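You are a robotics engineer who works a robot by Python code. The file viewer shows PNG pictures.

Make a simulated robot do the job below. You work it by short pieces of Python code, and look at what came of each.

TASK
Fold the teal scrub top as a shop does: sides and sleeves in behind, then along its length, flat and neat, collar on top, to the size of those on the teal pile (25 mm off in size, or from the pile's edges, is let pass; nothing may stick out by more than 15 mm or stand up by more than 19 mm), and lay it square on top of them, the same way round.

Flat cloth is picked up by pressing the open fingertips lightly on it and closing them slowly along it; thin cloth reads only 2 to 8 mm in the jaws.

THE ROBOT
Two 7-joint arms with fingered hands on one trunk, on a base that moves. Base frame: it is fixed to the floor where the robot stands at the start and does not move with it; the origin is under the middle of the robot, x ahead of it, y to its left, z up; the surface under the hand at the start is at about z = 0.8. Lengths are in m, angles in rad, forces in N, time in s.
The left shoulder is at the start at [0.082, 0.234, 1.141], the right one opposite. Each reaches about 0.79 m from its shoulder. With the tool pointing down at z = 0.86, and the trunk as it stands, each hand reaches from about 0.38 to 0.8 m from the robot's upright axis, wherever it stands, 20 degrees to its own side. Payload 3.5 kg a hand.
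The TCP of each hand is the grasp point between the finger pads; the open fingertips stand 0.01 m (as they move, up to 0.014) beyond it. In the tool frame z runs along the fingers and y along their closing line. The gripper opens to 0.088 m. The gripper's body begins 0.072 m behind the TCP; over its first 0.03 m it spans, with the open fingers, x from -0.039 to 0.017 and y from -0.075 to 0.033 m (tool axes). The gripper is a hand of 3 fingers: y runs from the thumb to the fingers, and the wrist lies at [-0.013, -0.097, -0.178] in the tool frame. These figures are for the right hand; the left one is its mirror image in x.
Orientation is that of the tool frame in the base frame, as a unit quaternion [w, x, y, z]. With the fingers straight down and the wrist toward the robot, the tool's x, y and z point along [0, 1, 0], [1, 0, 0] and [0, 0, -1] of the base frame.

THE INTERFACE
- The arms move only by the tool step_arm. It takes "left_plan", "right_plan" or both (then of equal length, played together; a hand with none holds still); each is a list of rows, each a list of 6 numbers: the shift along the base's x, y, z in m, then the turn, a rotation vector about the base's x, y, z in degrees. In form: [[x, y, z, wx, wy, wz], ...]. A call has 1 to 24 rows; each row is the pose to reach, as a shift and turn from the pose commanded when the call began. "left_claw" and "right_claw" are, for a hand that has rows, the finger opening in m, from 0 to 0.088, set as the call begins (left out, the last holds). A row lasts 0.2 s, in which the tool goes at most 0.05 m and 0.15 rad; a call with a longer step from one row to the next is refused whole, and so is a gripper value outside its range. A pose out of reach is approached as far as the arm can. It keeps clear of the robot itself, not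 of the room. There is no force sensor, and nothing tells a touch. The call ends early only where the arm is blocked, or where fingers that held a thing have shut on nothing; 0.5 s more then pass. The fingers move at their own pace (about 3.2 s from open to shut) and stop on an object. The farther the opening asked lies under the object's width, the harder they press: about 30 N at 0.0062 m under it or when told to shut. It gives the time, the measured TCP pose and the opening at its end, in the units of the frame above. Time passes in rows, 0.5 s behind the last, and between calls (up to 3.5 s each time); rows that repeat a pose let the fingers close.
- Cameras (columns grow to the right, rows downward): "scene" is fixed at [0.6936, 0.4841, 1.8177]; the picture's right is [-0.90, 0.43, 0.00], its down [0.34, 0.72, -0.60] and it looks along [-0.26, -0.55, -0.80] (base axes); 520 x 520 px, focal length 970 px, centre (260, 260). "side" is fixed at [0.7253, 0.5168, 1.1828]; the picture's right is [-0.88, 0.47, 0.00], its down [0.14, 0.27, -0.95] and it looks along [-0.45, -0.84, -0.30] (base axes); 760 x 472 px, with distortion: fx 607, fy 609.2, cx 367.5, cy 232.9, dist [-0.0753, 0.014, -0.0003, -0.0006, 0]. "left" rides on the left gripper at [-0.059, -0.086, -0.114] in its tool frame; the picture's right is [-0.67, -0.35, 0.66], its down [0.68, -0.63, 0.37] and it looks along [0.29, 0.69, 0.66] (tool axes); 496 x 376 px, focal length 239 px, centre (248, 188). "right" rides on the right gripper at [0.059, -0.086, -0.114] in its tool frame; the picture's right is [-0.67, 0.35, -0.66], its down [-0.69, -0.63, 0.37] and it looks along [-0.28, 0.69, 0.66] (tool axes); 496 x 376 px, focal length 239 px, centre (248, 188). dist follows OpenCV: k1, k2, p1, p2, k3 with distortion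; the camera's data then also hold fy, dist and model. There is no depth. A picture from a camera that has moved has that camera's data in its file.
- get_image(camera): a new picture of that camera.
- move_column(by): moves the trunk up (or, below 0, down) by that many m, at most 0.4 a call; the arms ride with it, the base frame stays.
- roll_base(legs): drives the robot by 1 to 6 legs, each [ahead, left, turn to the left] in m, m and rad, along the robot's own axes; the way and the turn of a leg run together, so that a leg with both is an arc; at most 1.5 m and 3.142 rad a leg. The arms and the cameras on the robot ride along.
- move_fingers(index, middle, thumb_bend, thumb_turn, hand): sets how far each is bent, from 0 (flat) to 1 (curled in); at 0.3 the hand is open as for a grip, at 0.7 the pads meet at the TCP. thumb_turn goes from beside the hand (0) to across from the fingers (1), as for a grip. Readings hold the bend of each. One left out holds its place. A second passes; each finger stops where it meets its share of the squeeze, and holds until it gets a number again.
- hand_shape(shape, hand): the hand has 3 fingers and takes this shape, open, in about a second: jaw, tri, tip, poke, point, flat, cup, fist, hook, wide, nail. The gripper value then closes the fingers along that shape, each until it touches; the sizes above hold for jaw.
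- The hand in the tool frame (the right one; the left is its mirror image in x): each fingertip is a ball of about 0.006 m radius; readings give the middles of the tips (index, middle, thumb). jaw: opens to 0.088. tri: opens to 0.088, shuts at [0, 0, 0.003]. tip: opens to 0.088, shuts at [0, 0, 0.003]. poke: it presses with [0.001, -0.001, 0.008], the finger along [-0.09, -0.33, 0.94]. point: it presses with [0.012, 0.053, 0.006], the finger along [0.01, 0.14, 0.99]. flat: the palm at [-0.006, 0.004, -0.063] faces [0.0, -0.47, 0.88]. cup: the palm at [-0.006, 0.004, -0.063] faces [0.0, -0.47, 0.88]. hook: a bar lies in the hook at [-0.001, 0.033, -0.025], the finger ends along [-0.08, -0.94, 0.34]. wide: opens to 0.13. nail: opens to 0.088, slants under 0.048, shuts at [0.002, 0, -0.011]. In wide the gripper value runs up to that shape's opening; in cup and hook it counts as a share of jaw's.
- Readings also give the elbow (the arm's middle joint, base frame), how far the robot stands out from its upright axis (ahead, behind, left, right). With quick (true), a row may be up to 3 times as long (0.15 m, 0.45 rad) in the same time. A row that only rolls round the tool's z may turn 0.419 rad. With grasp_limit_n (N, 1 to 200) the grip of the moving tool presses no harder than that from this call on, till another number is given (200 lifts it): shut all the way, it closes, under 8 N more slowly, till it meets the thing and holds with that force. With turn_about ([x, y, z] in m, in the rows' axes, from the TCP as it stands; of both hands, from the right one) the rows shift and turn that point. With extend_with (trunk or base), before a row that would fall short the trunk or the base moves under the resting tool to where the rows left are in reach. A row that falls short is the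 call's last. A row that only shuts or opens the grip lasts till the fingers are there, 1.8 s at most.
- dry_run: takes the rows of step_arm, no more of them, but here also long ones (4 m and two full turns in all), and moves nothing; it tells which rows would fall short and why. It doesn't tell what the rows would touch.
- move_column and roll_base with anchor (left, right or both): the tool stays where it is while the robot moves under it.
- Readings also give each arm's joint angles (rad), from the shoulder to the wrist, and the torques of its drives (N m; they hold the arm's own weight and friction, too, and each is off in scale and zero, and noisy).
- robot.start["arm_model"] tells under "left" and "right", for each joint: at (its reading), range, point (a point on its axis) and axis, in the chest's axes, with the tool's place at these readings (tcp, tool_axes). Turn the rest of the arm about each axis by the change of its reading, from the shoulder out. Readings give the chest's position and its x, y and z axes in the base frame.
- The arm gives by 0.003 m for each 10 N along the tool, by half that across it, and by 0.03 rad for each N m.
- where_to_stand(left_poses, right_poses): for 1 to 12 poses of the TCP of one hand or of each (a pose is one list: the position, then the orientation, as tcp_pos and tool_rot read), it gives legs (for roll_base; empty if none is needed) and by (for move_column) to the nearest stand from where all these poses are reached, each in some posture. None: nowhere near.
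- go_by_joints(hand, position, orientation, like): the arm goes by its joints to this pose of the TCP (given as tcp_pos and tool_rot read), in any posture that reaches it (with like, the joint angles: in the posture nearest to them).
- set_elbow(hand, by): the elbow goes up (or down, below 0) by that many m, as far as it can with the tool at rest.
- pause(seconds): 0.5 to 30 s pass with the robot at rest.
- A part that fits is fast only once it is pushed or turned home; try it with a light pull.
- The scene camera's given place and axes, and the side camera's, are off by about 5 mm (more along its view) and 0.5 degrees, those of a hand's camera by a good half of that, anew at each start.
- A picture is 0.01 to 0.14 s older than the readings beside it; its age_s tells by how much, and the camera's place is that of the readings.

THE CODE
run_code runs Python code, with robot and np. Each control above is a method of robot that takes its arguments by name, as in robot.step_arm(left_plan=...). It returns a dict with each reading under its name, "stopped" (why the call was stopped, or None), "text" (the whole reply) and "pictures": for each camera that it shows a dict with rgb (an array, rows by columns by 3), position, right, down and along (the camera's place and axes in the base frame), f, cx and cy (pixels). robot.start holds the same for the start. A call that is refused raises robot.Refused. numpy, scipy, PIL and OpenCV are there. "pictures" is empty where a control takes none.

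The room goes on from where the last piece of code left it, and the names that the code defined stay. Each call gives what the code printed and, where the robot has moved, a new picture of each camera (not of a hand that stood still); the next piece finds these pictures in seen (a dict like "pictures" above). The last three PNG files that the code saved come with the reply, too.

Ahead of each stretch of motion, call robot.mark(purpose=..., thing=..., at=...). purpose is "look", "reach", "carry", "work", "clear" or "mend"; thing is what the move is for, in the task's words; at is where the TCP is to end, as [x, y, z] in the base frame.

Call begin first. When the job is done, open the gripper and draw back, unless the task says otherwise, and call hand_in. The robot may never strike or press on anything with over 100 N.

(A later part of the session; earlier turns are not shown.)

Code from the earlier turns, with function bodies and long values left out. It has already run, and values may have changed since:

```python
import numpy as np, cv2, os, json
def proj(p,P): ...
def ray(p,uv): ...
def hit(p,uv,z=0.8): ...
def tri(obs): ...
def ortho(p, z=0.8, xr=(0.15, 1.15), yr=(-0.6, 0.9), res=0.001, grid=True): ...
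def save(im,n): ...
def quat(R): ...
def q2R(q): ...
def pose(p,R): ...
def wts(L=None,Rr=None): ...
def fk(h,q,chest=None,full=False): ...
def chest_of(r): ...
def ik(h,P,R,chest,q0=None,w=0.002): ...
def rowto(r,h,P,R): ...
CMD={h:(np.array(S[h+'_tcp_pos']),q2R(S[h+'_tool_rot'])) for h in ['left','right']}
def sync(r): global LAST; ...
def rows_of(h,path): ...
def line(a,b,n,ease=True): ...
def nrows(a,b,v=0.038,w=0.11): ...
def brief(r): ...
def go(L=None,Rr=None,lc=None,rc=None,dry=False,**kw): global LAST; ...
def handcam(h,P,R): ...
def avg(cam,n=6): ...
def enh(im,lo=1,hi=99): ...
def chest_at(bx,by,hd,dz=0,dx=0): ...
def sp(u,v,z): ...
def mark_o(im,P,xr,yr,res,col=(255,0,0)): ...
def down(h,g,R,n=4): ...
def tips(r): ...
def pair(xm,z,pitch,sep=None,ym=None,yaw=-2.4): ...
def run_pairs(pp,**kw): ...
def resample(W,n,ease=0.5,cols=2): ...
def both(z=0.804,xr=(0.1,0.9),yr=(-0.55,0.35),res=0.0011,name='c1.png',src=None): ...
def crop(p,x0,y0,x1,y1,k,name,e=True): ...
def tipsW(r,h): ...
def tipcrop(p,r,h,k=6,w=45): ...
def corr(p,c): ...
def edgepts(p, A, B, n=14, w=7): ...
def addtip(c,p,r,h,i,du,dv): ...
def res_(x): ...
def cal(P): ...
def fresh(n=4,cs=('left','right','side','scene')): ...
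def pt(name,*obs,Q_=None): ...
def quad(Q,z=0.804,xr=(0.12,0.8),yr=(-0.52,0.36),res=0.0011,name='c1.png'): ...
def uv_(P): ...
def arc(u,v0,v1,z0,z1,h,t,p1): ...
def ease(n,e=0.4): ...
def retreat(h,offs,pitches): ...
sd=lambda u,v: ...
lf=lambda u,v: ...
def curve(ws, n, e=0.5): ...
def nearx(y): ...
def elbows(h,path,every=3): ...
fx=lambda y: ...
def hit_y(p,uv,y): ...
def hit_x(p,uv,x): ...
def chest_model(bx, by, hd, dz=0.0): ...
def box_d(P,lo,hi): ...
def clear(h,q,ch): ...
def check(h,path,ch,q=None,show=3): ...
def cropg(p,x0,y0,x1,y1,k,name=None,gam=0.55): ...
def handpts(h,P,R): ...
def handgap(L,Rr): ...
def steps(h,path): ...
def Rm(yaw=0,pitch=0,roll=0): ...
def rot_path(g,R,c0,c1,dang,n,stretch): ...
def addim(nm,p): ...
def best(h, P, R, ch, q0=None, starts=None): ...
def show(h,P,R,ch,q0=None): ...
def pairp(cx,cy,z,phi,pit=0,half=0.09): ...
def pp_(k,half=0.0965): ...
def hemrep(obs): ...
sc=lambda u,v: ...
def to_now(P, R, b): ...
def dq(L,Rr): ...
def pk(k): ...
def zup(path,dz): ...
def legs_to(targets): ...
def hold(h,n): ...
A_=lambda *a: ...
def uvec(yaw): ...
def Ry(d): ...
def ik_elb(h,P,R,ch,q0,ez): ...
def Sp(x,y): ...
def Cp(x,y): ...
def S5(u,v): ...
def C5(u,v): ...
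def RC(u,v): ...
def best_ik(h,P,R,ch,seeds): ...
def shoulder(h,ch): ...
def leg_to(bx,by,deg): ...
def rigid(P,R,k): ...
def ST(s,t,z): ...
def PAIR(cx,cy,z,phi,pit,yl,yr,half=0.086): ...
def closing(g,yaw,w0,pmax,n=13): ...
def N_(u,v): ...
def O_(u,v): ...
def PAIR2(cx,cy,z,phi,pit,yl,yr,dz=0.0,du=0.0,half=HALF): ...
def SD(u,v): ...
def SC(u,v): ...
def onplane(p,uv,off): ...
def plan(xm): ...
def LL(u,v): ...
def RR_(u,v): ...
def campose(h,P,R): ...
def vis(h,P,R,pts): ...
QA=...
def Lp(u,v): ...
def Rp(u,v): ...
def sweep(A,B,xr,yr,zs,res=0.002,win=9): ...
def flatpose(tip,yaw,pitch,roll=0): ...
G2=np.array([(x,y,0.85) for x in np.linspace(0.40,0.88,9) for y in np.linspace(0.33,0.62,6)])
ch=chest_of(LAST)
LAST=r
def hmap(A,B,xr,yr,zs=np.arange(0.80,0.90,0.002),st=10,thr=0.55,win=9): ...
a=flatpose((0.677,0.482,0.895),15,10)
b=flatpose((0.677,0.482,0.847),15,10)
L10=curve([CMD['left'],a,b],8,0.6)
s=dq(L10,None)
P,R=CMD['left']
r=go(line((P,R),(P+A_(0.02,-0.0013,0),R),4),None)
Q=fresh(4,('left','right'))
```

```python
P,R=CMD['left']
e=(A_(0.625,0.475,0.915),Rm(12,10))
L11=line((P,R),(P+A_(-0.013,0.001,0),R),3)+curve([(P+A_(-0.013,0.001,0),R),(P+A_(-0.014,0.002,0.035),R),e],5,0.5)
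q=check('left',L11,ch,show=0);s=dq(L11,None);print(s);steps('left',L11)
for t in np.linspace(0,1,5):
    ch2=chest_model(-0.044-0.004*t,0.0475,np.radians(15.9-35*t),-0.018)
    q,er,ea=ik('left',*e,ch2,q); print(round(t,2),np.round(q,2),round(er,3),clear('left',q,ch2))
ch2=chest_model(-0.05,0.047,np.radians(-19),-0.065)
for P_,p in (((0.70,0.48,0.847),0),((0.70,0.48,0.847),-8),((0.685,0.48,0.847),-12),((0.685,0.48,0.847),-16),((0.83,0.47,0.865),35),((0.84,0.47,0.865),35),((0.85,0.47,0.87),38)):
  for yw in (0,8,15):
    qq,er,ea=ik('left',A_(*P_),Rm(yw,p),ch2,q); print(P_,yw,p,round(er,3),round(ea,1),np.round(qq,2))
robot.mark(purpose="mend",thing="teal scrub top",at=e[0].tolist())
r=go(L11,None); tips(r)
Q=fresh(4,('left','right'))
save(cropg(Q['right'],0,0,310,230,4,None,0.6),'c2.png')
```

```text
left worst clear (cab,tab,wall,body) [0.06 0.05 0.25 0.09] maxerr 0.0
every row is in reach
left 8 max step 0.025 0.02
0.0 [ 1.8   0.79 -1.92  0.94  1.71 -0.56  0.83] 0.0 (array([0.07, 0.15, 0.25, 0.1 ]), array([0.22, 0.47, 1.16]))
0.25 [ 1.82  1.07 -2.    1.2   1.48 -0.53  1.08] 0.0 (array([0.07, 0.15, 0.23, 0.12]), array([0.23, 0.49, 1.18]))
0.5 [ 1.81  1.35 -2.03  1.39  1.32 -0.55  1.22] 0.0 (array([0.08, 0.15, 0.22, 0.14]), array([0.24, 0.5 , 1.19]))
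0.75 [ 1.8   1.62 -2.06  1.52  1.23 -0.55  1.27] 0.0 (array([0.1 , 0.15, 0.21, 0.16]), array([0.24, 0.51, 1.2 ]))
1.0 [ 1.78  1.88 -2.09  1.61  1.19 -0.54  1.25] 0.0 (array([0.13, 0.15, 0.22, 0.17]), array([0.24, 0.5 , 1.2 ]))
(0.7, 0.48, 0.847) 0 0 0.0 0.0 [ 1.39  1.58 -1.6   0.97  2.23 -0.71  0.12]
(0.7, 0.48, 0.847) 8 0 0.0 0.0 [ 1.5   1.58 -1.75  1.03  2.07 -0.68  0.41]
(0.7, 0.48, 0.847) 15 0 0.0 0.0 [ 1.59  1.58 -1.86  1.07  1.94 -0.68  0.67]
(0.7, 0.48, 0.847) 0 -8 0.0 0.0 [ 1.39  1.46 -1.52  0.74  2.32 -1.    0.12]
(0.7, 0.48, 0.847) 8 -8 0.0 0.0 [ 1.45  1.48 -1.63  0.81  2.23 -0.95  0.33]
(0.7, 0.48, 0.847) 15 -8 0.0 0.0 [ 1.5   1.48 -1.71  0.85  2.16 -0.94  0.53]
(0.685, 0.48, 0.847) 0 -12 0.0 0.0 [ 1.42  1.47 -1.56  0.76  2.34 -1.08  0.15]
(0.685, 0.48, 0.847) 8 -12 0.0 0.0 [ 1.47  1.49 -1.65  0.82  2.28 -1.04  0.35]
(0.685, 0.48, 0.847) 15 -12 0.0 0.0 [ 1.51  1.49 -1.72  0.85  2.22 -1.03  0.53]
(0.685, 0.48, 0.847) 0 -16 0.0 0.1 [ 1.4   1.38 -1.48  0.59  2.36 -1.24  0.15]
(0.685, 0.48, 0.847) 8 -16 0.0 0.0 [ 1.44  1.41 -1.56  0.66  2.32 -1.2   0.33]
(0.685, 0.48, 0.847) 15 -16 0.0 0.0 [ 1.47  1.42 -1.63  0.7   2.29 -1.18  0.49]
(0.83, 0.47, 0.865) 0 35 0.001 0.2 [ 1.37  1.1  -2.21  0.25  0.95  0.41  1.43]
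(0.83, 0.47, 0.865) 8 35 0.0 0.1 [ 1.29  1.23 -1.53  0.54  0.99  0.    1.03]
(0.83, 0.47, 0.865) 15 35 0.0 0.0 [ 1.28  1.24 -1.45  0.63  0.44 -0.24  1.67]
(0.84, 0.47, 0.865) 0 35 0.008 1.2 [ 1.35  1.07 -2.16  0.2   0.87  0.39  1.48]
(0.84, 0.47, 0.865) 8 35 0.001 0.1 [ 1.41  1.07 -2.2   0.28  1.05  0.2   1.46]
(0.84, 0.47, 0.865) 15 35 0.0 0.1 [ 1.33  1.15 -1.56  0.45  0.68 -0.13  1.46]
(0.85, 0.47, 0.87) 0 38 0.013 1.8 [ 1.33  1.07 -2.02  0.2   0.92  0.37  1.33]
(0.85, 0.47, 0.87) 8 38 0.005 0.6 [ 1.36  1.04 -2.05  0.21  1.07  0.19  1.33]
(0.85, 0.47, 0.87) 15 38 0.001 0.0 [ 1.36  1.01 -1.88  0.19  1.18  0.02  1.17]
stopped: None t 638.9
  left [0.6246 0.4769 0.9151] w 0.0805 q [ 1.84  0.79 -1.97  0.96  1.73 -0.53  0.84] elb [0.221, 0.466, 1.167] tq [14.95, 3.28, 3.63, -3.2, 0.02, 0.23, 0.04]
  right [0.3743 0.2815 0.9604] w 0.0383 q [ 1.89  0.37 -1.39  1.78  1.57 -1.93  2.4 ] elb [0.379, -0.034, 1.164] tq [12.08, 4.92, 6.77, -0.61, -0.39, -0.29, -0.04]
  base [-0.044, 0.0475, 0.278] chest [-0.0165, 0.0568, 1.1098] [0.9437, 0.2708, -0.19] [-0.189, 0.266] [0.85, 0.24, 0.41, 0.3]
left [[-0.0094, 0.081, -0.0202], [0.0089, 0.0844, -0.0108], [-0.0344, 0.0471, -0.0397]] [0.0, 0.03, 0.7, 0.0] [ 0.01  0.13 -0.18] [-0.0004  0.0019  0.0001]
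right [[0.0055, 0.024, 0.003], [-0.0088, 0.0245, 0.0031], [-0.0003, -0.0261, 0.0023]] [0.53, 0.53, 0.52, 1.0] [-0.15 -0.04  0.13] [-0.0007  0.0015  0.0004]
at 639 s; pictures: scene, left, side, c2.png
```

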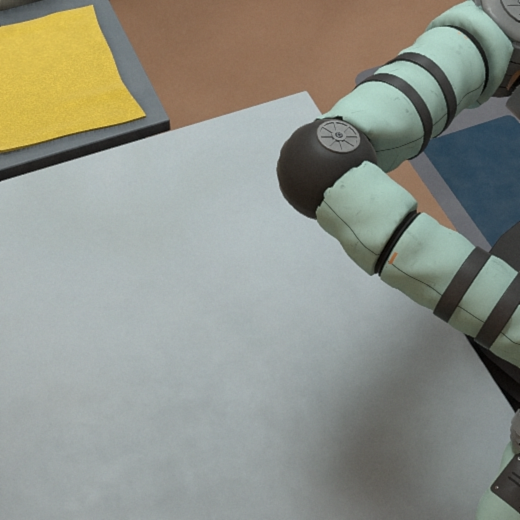

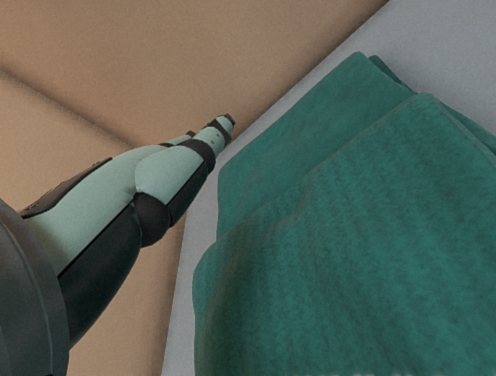

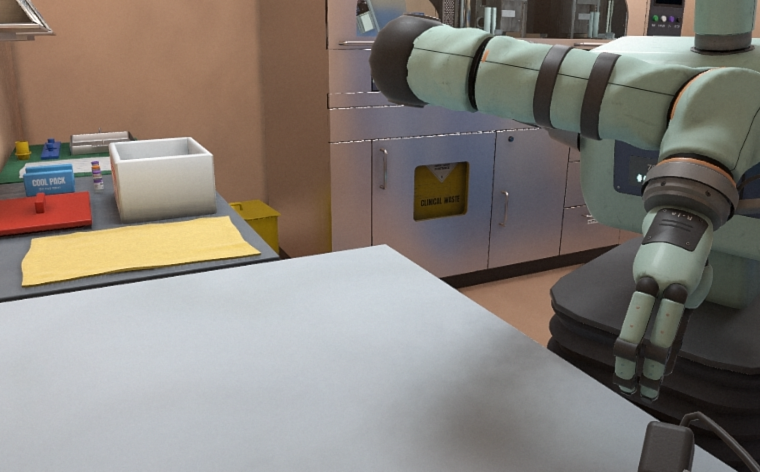

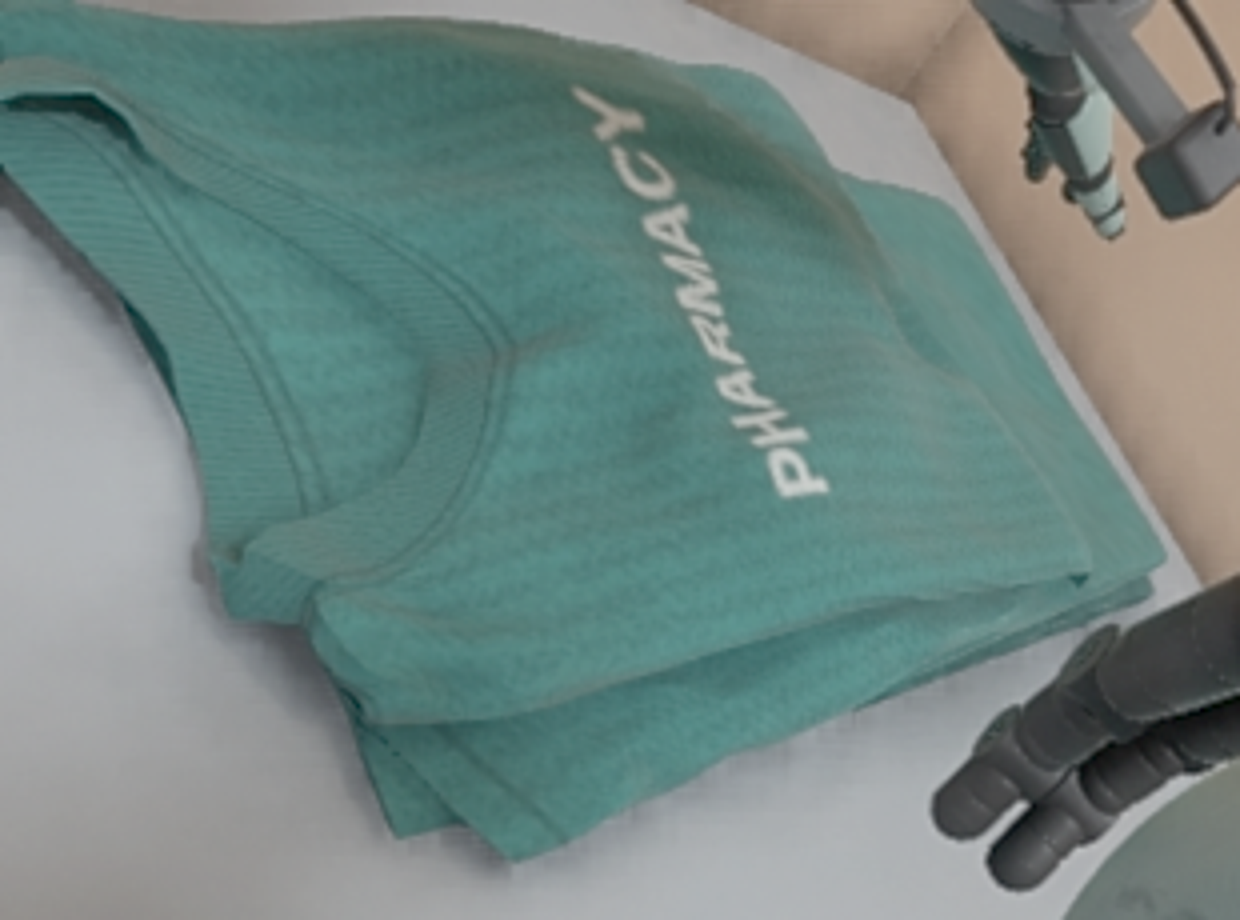

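```python
Z,C=hmap(Q['left'],Q['right'],(0.54,0.78),(0.33,0.64),zs=np.arange(0.825,0.90,0.002),thr=0.4)
save(np.hstack([ortho(Q['left'],0.855,(0.45,0.9),(0.3,0.68),0.0007),ortho(Q['right'],0.855,(0.45,0.9),(0.3,0.68),0.0007)]),'c3.png')
save(cropg(Q['left'],170,30,496,376,3,None,0.6),'c1.png'); print(Q['left']['position'],Q['right']['position'])
```

```text
y      63   61   59   57   55   53   51   49   47   45   43   41   39   37   35
0.77   39   49   49   53   63   35   35   59    .   87   37   35   35   85    .
0.75   71   53   59   59   63   25   35    .    .    .    .   39    .    .    .
0.73   71   57   69   69   67   77    .    .    .    .    .    .    .    .    .
0.71   71   61   83   95   65   79    .    .    .   61   63   65    .    .    .
0.69   65   63   59   95   57   59   59   53   63   61   65   67   69   85    .
0.67   53   65   63   99   65   65    .   55   59   61   63   63   63   89    .
0.65   61   61   67    .   69   67   95   61    .   63   61   61   61    .   85
0.63   59   61   67   81   71   71   61   59    .   67    .   59   59   55    .
0.61   51   61   67   71   73   79   63   57   63   67   67   61   25   27    .
0.59   45   63   77   83    .    .    .    .    .   69   67    .    .    .    .
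0.57    .   37   39   41    .    .   39   39    .    .    .    .    .    .    .
0.55    .    .   39   41   39   41   39   39   37    .   41    .    .    .    .
[0.53905463 0.40004837 1.01022269] [0.26761298 0.30273182 1.06258678]
at 639 s; pictures: c3.png, c1.png
```

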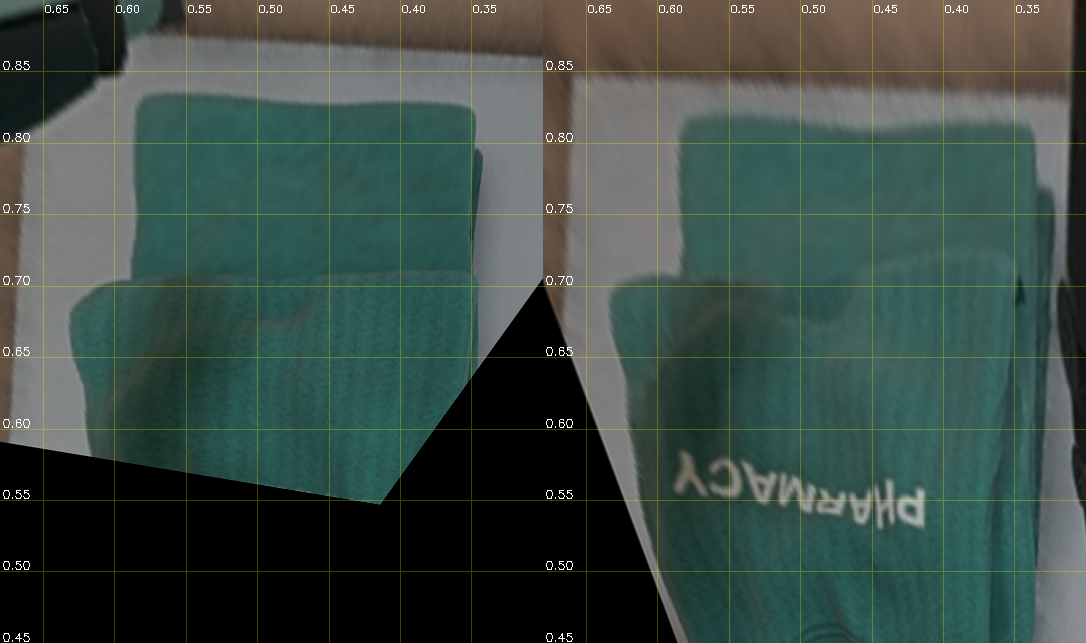

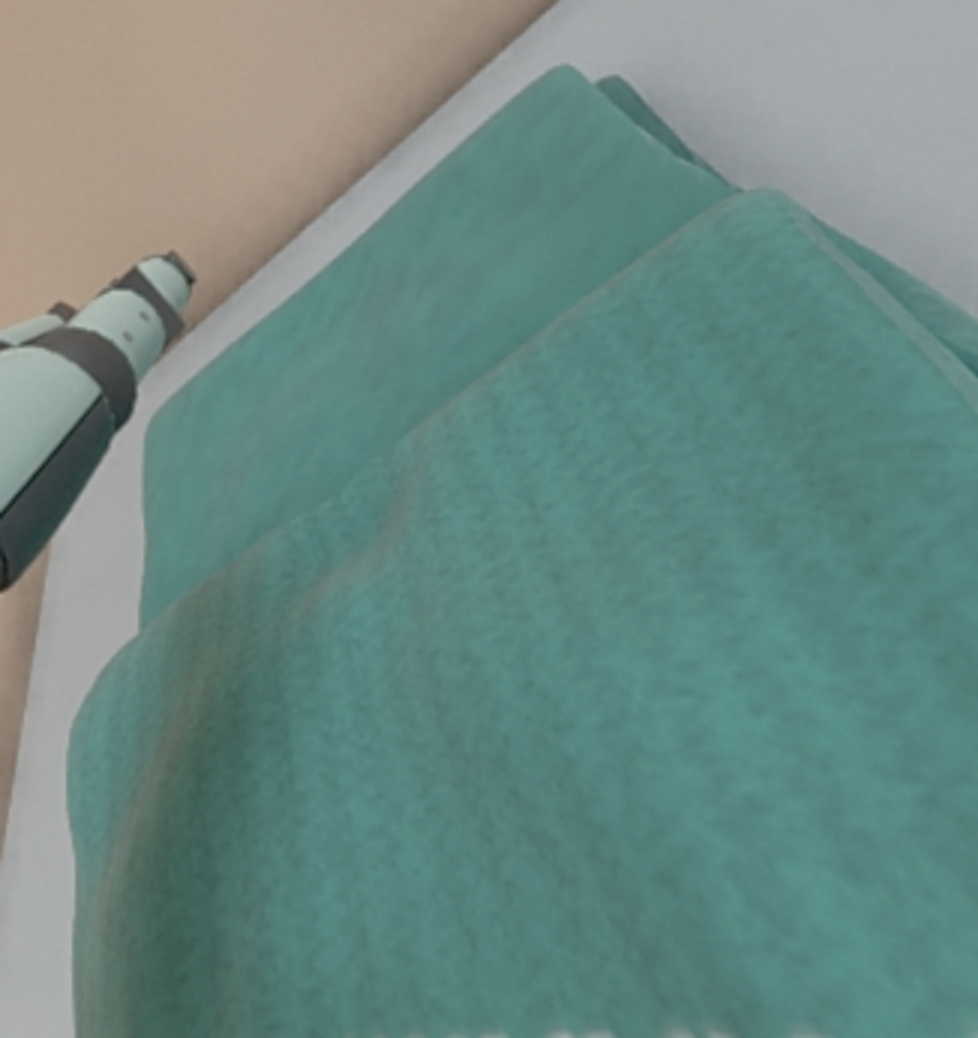

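```python
robot.mark(purpose="reach",thing="fold of the teal scrub top",at=[0.695,0.48,0.846])
leg=leg_to(-0.051,0.046,-19); print(leg)
r=robot.roll_base(legs=[leg],anchor='left'); sync(r); brief(r); print(r['text'][:300])
```

```text
[-0.00706618963389888, -0.0017134921311441115, -0.6096125578789227]
stopped: None t 644.6
  left [0.6245 0.4761 0.9147] w 0.0805 q [ 1.94  1.88 -2.23  1.6   1.21 -0.54  1.23] elb [0.237, 0.5, 1.198] tq [5.18, -0.23, 5.22, -2.35, 0.07, 0.11, 0.01]
  right [ 0.4256 -0.0027  0.9604] w 0.0383 q [ 1.89  0.37 -1.38  1.79  1.57 -1.93  2.4 ] elb [0.249, -0.266, 1.163] tq [11.5, 4.69, 6.82, -0.73, -0.4, -0.25, -0.03]
  base [-0.0505, 0.0489, -0.325] chest [-0.0238, 0.0381, 1.1085] [0.9287, -0.3182, -0.1905] [-0.188, 0.267] [0.58, 0.25, 0.69, 0.3]
clock: 644.6
left_tcp_pos: [0.6245, 0.4761, 0.9147]
left_tool_rot: [0.056, 0.627, 0.774, 0.067]
left_width: 0.0805
left_shape: flat
left_bend: [0.0, 0.01, 0.7, 0.0]
left_fingertips: [[-0.0094, 0.081, -0.0202], [0.0089, 0.0864, -0.0127], [-0.0344, 0.0471, -0.0397]]
left_joint angles: [1.941, 1.885, -
at 645 s; pictures: scene, right, side
```

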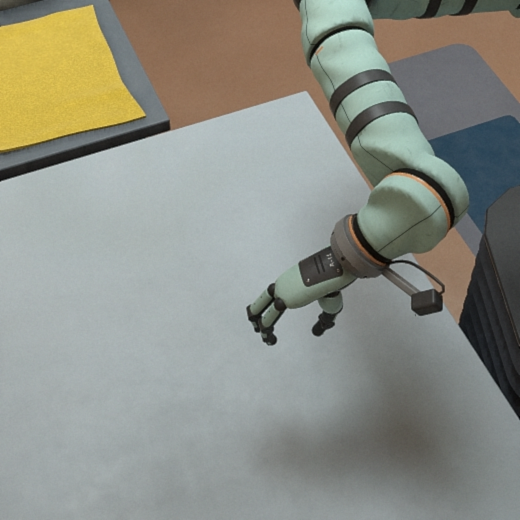

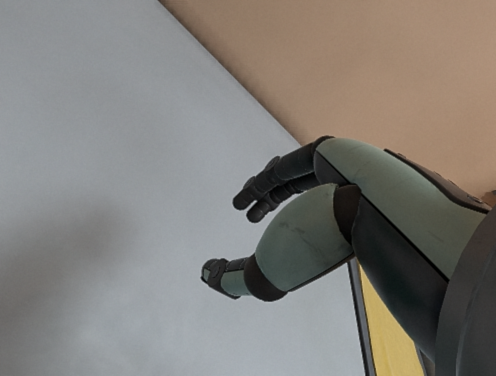

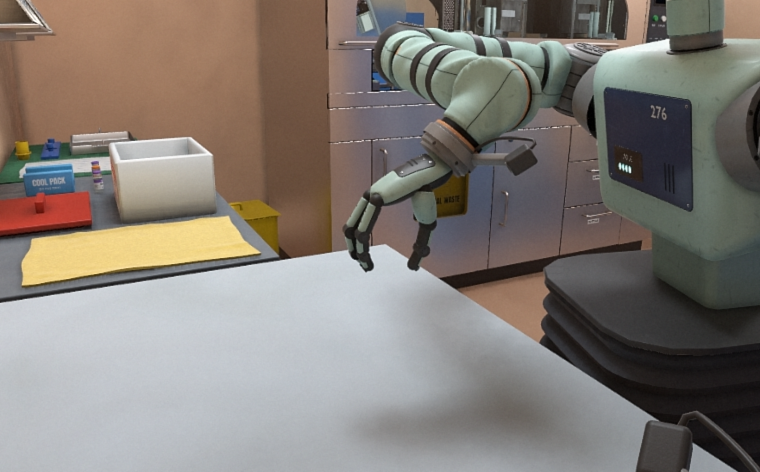

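```python
bx,by,hd=LAST['robot x, y, heading']; q=np.array(LAST['left_joint angles'])
for dz in (-0.019,-0.04,-0.06):
    ch2=chest_model(bx,by,hd,dz); out=[]
    for P_,yw,p in (((0.69,0.48,0.847),8,-14),((0.835,0.47,0.862),14,35),((0.845,0.47,0.862),14,37)):
        qq,er,ea=ik('left',A_(*P_),Rm(yw,p),ch2,q); out.append((round(float(er),4),round(float(qq[3]),2)))
    f=0.183+0.35*abs(dz); print(dz,out,'plate to',round(bx+(f-0.07)*np.cos(hd)+0.1*abs(np.sin(hd))+0.07,3))
S=fresh(2,('scene','side'))
for uv in ((307,92),(380,200),(462,325),(519,420)): print(np.round(hit(S['scene'],uv,0.8),3))
for uv in ((545,348),(620,405),(700,460)): print(np.round(hit(S['side'],uv,0.8),3))
```

```text
-0.019 [(0.0003, 0.42), (0.0132, 0.18), (0.021, 0.19)] plate to 0.165
-0.04 [(0.0002, 0.57), (0.0034, 0.2), (0.0109, 0.18)] plate to 0.172
-0.06 [(0.0001, 0.66), (0.0001, 0.47), (0.002, 0.2)] plate to 0.178
[ 0.164 -0.465  0.8  ]
[ 0.17  -0.234  0.8  ]
[ 0.178 -0.013  0.8  ]
[0.189 0.127 0.8  ]
[0.189 0.    0.8  ]
[0.209 0.14  0.8  ]
[0.216 0.244 0.8  ]
at 645 s; pictures: none, as the robot has not moved
```

```python
r=robot.move_column(by=-0.042,anchor='left'); sync(r); brief(r)
r=robot.hand_shape(shape='jaw',hand='left'); sync(r); print(r['left_fingertips'],r['left_width'])
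ch=chest_of(LAST)
res=[]; qr=np.array(LAST['right_joint angles'])
for x in (0.44,0.50,0.56,0.62):
  for y in (0.02,0.08,0.14):
    for z in (0.86,0.91,0.96,1.01):
      for yw in (35,50,65):
        for p in (5,18,30):
            v=vis('right',(x,y,z),Rm(yw,p),G2).mean()
            if v>0.8:
                qq,e,ea=ik('right',A_(x,y,z),Rm(yw,p),ch,qr); c,el=clear('right',qq,ch)
                if e<0.001 and c[3]>0.03: res.append((round(float(v),2),(x,y,z,yw,p),np.round(qq,1).tolist(),float(c[3])))
res.sort(key=lambda a:(-a[1][1]-a[1][0]*0.7+a[1][2]*0.5,-a[0]))
for a in res[:25]: print(a)
```

```text
stopped: None t 646.0
  left [0.6233 0.4764 0.9156] w 0.0805 q [ 2.1   2.05 -2.12  1.68  1.38 -0.75  1.04] elb [0.217, 0.51, 1.142] tq [3.85, -1.3, 5.7, -1.77, -0.04, 0.18, 0.04]
  right [ 0.4251 -0.0026  0.9196] w 0.0383 q [ 2.15  0.41 -1.55  1.84  1.64 -1.76  2.46] elb [0.257, -0.258, 1.17] tq [11.04, 4.97, 6.2, -1.8, -0.47, -0.23, -0.07]
  base [-0.0505, 0.0489, -0.325] chest [-0.0067, 0.0323, 1.0622] [0.9156, -0.3138, -0.2513] [-0.146, 0.309] [0.58, 0.25, 0.69, 0.3]
[[-0.0044, 0.0512, 0.0023], [0.0093, 0.0512, 0.0033], [-0.0097, -0.0421, 0.0027]] 0.084
(0.87, (0.5, 0.14, 0.91, 50, 30), [2.0, 0.3, -1.6, 1.5, 0.6, -0.4, 1.5], 0.04)
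(0.81, (0.5, 0.14, 0.91, 50, 18), [1.9, 0.2, -1.4, 1.3, 1.3, -0.6, 0.7], 0.04)
(0.83, (0.44, 0.14, 0.86, 50, 30), [1.8, 0.3, -1.6, 1.7, 0.3, -0.6, 1.8], 0.05)
(0.85, (0.5, 0.14, 0.96, 50, 18), [1.9, 0.2, -1.3, 1.3, 1.4, -0.8, 0.7], 0.04)
(0.83, (0.5, 0.14, 0.96, 50, 30), [2.1, 0.3, -1.6, 1.5, 0.7, -0.3, 1.4], 0.04)
(0.81, (0.5, 0.08, 0.86, 50, 30), [1.8, 0.4, -1.6, 1.5, 0.4, -0.3, 1.5], 0.06)
(0.89, (0.44, 0.14, 0.91, 35, 30), [2.0, 0.3, -1.6, 1.8, 0.6, -1.0, 2.0], 0.04)
(0.87, (0.44, 0.14, 0.91, 50, 30), [1.9, 0.4, -1.6, 1.7, 0.5, -0.6, 1.7], 0.05)
(0.83, (0.44, 0.14, 0.91, 50, 18), [2.0, 0.3, -1.5, 1.6, 1.1, -0.6, 1.2], 0.04)
(0.85, (0.56, 0.08, 0.96, 65, 18), [1.7, 0.1, -0.8, 0.9, 1.9, -1.2, -0.2], 0.04)
(0.91, (0.5, 0.14, 1.01, 50, 18), [1.9, 0.2, -1.1, 1.3, 1.5, -1.0, 0.6], 0.04)
(0.83, (0.56, 0.02, 0.86, 65, 30), [1.9, 0.4, -1.9, 1.0, 0.3, 0.5, 1.2], 0.05)
(0.89, (0.5, 0.08, 0.91, 50, 30), [1.9, 0.5, -1.6, 1.6, 0.5, -0.3, 1.4], 0.06)
(0.81, (0.5, 0.08, 0.91, 65, 30), [2.0, 0.4, -1.8, 1.4, 0.4, 0.2, 1.3], 0.05)
(0.89, (0.44, 0.14, 0.96, 50, 30), [2.0, 0.4, -1.5, 1.8, 0.7, -0.6, 1.5], 0.05)
(0.87, (0.44, 0.14, 0.96, 35, 30), [2.1, 0.3, -1.5, 1.8, 0.7, -1.0, 1.9], 0.04)
(0.85, (0.44, 0.14, 0.96, 50, 18), [2.0, 0.4, -1.4, 1.6, 1.3, -0.8, 1.1], 0.04)
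(0.85, (0.56, 0.08, 1.01, 50, 18), [1.8, 0.2, -1.0, 1.1, 1.7, -1.0, 0.3], 0.04)
(0.89, (0.44, 0.08, 0.86, 50, 30), [1.8, 0.5, -1.6, 1.8, 0.3, -0.5, 1.7], 0.07)
(0.94, (0.56, 0.02, 0.91, 65, 30), [2.0, 0.4, -1.9, 1.1, 0.3, 0.5, 1.3], 0.05)
(0.87, (0.5, 0.08, 0.96, 50, 18), [1.8, 0.4, -1.2, 1.5, 1.5, -0.8, 0.6], 0.06)
(0.87, (0.5, 0.08, 0.96, 50, 30), [2.1, 0.5, -1.6, 1.6, 0.7, -0.3, 1.4], 0.06)
(0.83, (0.5, 0.08, 0.96, 65, 30), [2.2, 0.5, -1.8, 1.4, 0.4, 0.2, 1.4], 0.05)
(0.81, (0.5, 0.08, 0.96, 65, 18), [1.6, 0.3, -0.9, 1.3, 1.7, -1.1, 0.1], 0.06)
(0.91, (0.44, 0.14, 1.01, 50, 30), [2.1, 0.5, -1.4, 1.8, 0.9, -0.6, 1.4], 0.05)
at 647 s; pictures: scene, right, left, side
```

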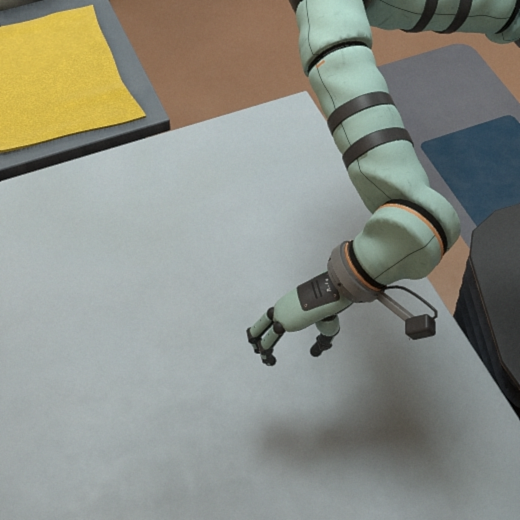

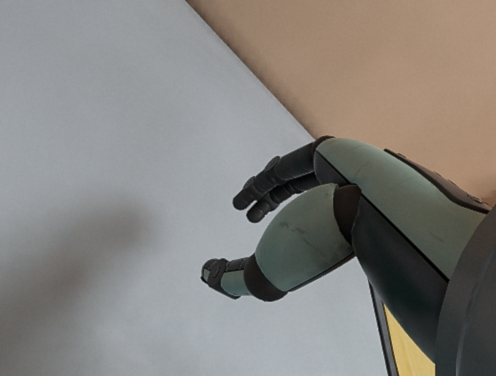

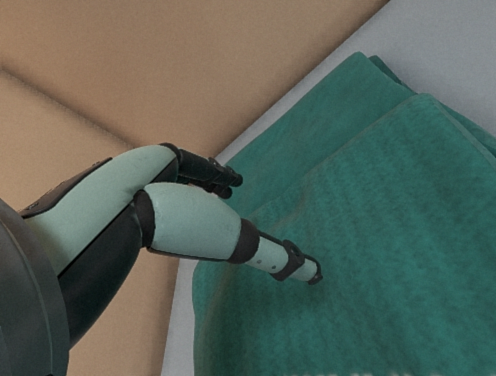

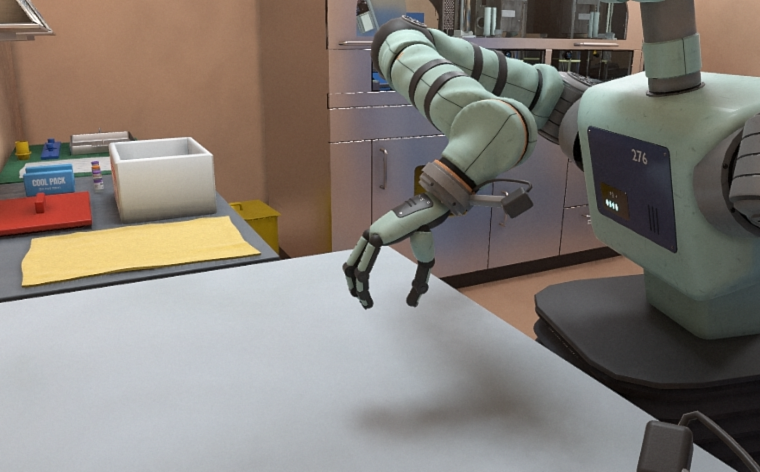

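```python
L12=curve([CMD['left'],(A_(0.67,0.479,0.908),Rm(9,0)),(A_(0.70,0.48,0.888),Rm(6,-8))],10,0.5)
R12=curve([CMD['right'],(A_(0.52,0.12,0.935),Rm(50,21))],10,0.4)
check('left',L12,ch,show=0);check('right',R12,ch,show=3);s=dq(L12,R12);print(s);steps('right',R12)
if s.startswith('every'):
    r=go(L12,R12,lc=0.04); tips(r)
    Q=fresh(6,('left','right')); QC=Q
    save(cropg(Q['left'],170,30,496,376,3,None,0.6),'c1.png')
    save(cropg(Q['right'],0,0,330,230,3,None,0.6),'c2.png')
    save(np.hstack([ortho(Q['left'],0.85,(0.35,0.9),(0.3,0.68),0.0007),ortho(Q['right'],0.85,(0.35,0.9),(0.3,0.68),0.0007)]),'c3.png')
```

```text
left worst clear (cab,tab,wall,body) [0.11 0.14 0.21 0.15] maxerr 0.0
   right [0.43 0.01 0.92] err 0.0 0.0 elb [ 0.26 -0.26  1.16] clr [0.4  0.16 0.71 0.04] q [ 2.1  0.4 -1.5  1.8  1.6 -1.7  2.4]
   right [0.46 0.04 0.92] err 0.0 0.0 elb [ 0.27 -0.27  1.13] clr [0.42 0.16 0.71 0.05] q [ 2.   0.4 -1.5  1.8  1.3 -1.4  1.9]
   right [0.49 0.09 0.93] err 0.0 0.0 elb [ 0.27 -0.27  1.11] clr [0.46 0.15 0.7  0.05] q [ 1.9  0.4 -1.4  1.6  1.1 -0.9  1.3]
   right [0.52 0.12 0.94] err 0.0 0.0 elb [ 0.27 -0.25  1.09] clr [0.49 0.15 0.69 0.04] q [ 1.9  0.3 -1.4  1.3  1.4 -0.6  0.6]
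right worst clear (cab,tab,wall,body) [0.4  0.15 0.69 0.04] maxerr 0.0
every row is in reach
right 10 max step 0.019 0.138
stopped: None t 649.5
  left [0.7008 0.4799 0.8883] w 0.04 q [ 1.79  1.52 -2.03  0.84  2.44 -0.96  0.23] elb [0.346, 0.428, 1.134] tq [8.42, 2.53, 3.4, -3.55, 0.21, 0.2, -0.01]
  right [0.5197 0.1204 0.9352] w 0.0383 q [ 1.92  0.3  -1.4   1.35  1.41 -0.58  0.64] elb [0.273, -0.25, 1.094] tq [12.79, 4.83, 7.03, -0.69, -0.14, 0.27, 0.01]
  base [-0.0505, 0.0489, -0.325] chest [-0.0059, 0.032, 1.0628] [0.9156, -0.3138, -0.2514] [-0.146, 0.309] [0.62, 0.25, 0.7, 0.3]
left [[-0.0055, 0.026, 0.0023], [0.0094, 0.0254, 0.003], [-0.0007, -0.0262, 0.002]] [0.52, 0.53, 0.5, 1.0] [-0.15 -0.13 -0.06] [ 0.0008 -0.0001  0.0003]
right [[0.0055, 0.024, 0.003], [-0.0088, 0.0245, 0.0031], [-0.0003, -0.0261, 0.0023]] [0.53, 0.53, 0.52, 1.0] [0.38 0.13 0.1 ] [-0.0003  0.0004  0.0002]
at 650 s; pictures: scene, right, left, side, c1.png, c2.png, c3.png
```

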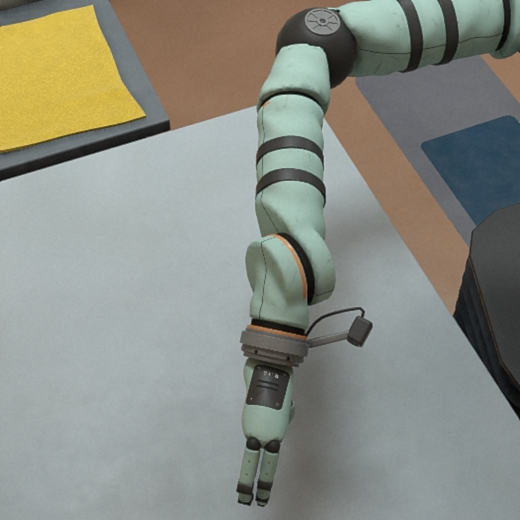

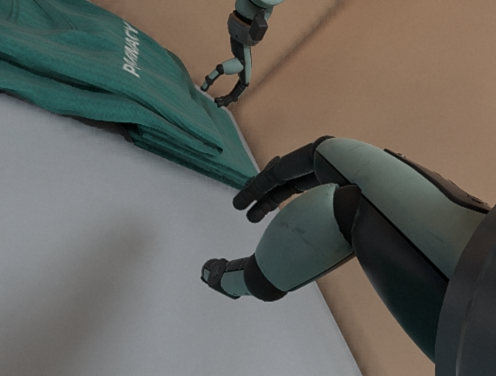

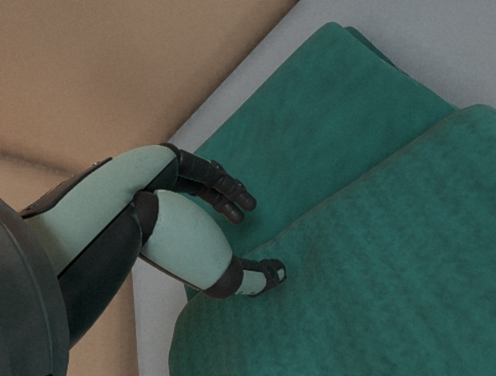

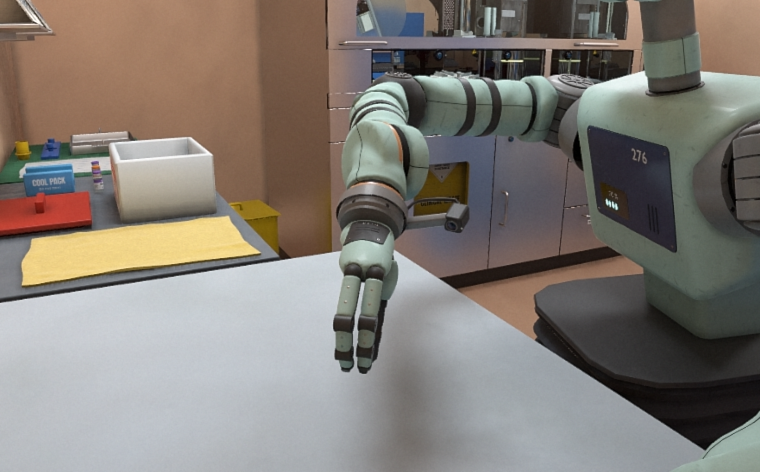

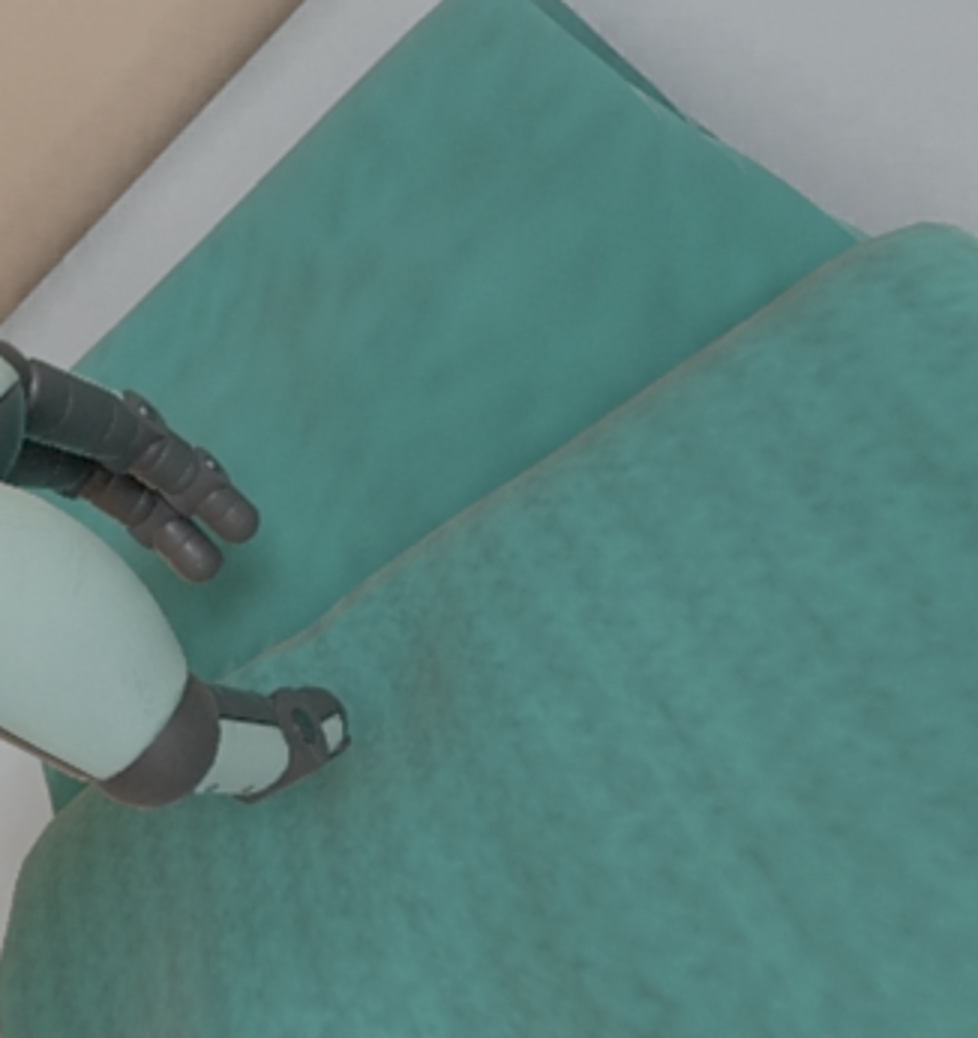

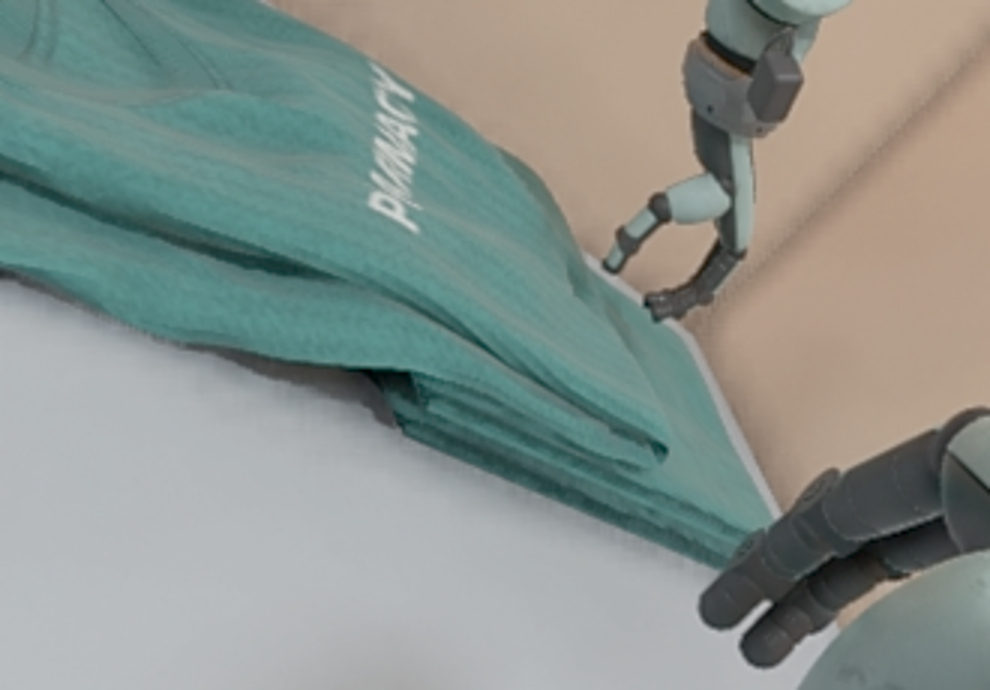

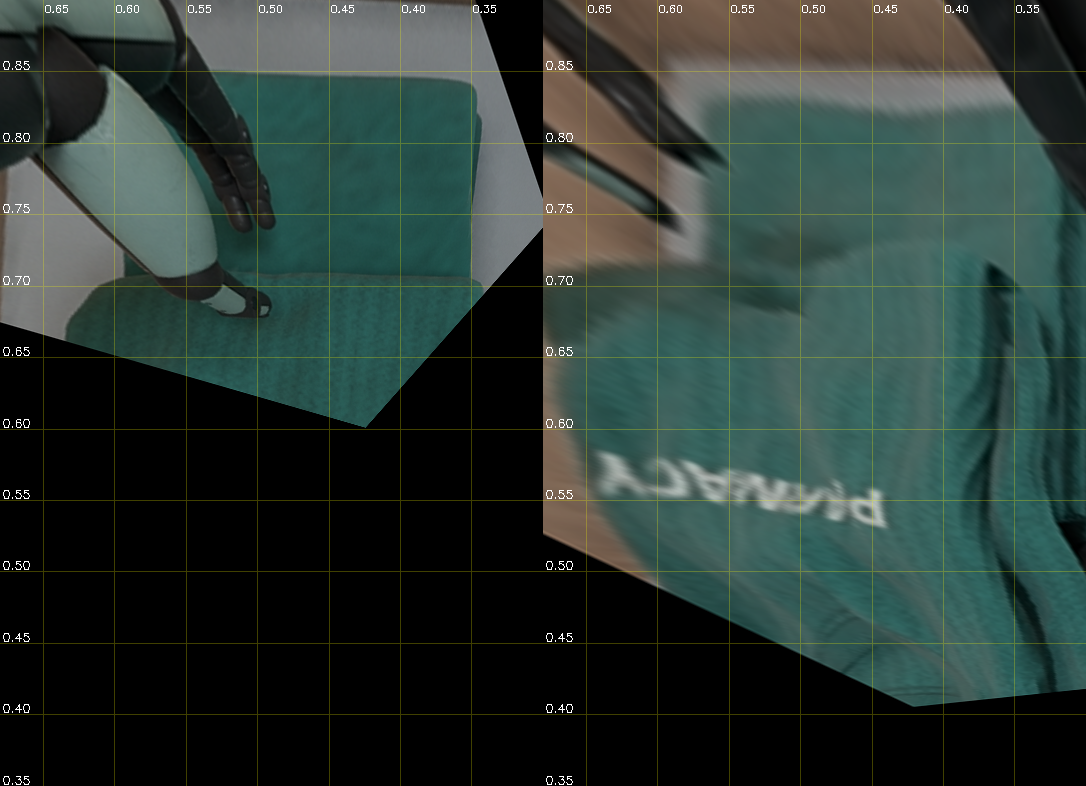

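```python
Z,C=hmap(QA['left'],QC['left'],(0.70,0.86),(0.35,0.49),zs=np.arange(0.82,0.86,0.001),thr=0.3,win=13)
g=(A_(0.6995,0.48,0.849),Rm(6,-12))
L13=curve([CMD['left'],(A_(0.702,0.48,0.865),Rm(6,-11)),g],5,0.6)
print(dq(L13,None))
r=go(L13,None,lc=0.036); tips(r)
Q=fresh(4,('left','right'))
save(cropg(Q['left'],130,100,400,330,4,None,0.6),'c1.png')
save(cropg(Q['right'],120,40,280,190,6,None,0.6),'c2.png')
```

```text
y      48   46   44   42   40   38   36
0.85   32   32   32   33   34   34   40
0.83   30   30   32   34   34   36   40
0.81   29   30   33   34   35   36   38
0.79   30   31   34   35   35   36   38
0.77   30   32   35   35   35   36   39
0.75    .    .    .    .   35   32   51
0.73    .    .   57    .    .    .    .
0.71   55   56   58   58   60   60    .
every row is in reach
stopped: None t 651.0
  left [0.7012 0.4805 0.8514] w 0.0343 q [ 1.6   1.43 -1.86  0.68  2.48 -1.04  0.2 ] elb [0.364, 0.414, 1.101] tq [6.65, 3.58, 1.88, -2.34, 0.09, -0.19, -0.05]
  right [0.5195 0.1198 0.9349] w 0.0383 q [ 1.91  0.3  -1.4   1.34  1.41 -0.58  0.64] elb [0.273, -0.249, 1.094] tq [13.31, 4.56, 6.82, -0.91, 0.0, 0.28, -0.09]
  base [-0.0505, 0.0489, -0.325] chest [-0.0065, 0.0314, 1.0629] [0.9157, -0.3137, -0.251] [-0.146, 0.309] [0.62, 0.25, 0.7, 0.3]
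left [[-0.0058, 0.0234, 0.0026], [0.0089, 0.0227, 0.0031], [0.0005, -0.0238, 0.0026]] [0.55, 0.54, 0.54, 1.0] [ 0.09 -0.2   0.19] [0.0017 0.0005 0.0024]
right [[0.0055, 0.024, 0.003], [-0.0088, 0.0245, 0.0031], [-0.0003, -0.0261, 0.0023]] [0.53, 0.53, 0.52, 1.0] [0.38 0.13 0.1 ] [-0.0005 -0.0002 -0.0001]
at 651 s; pictures: scene, left, side, c1.png, c2.png
```

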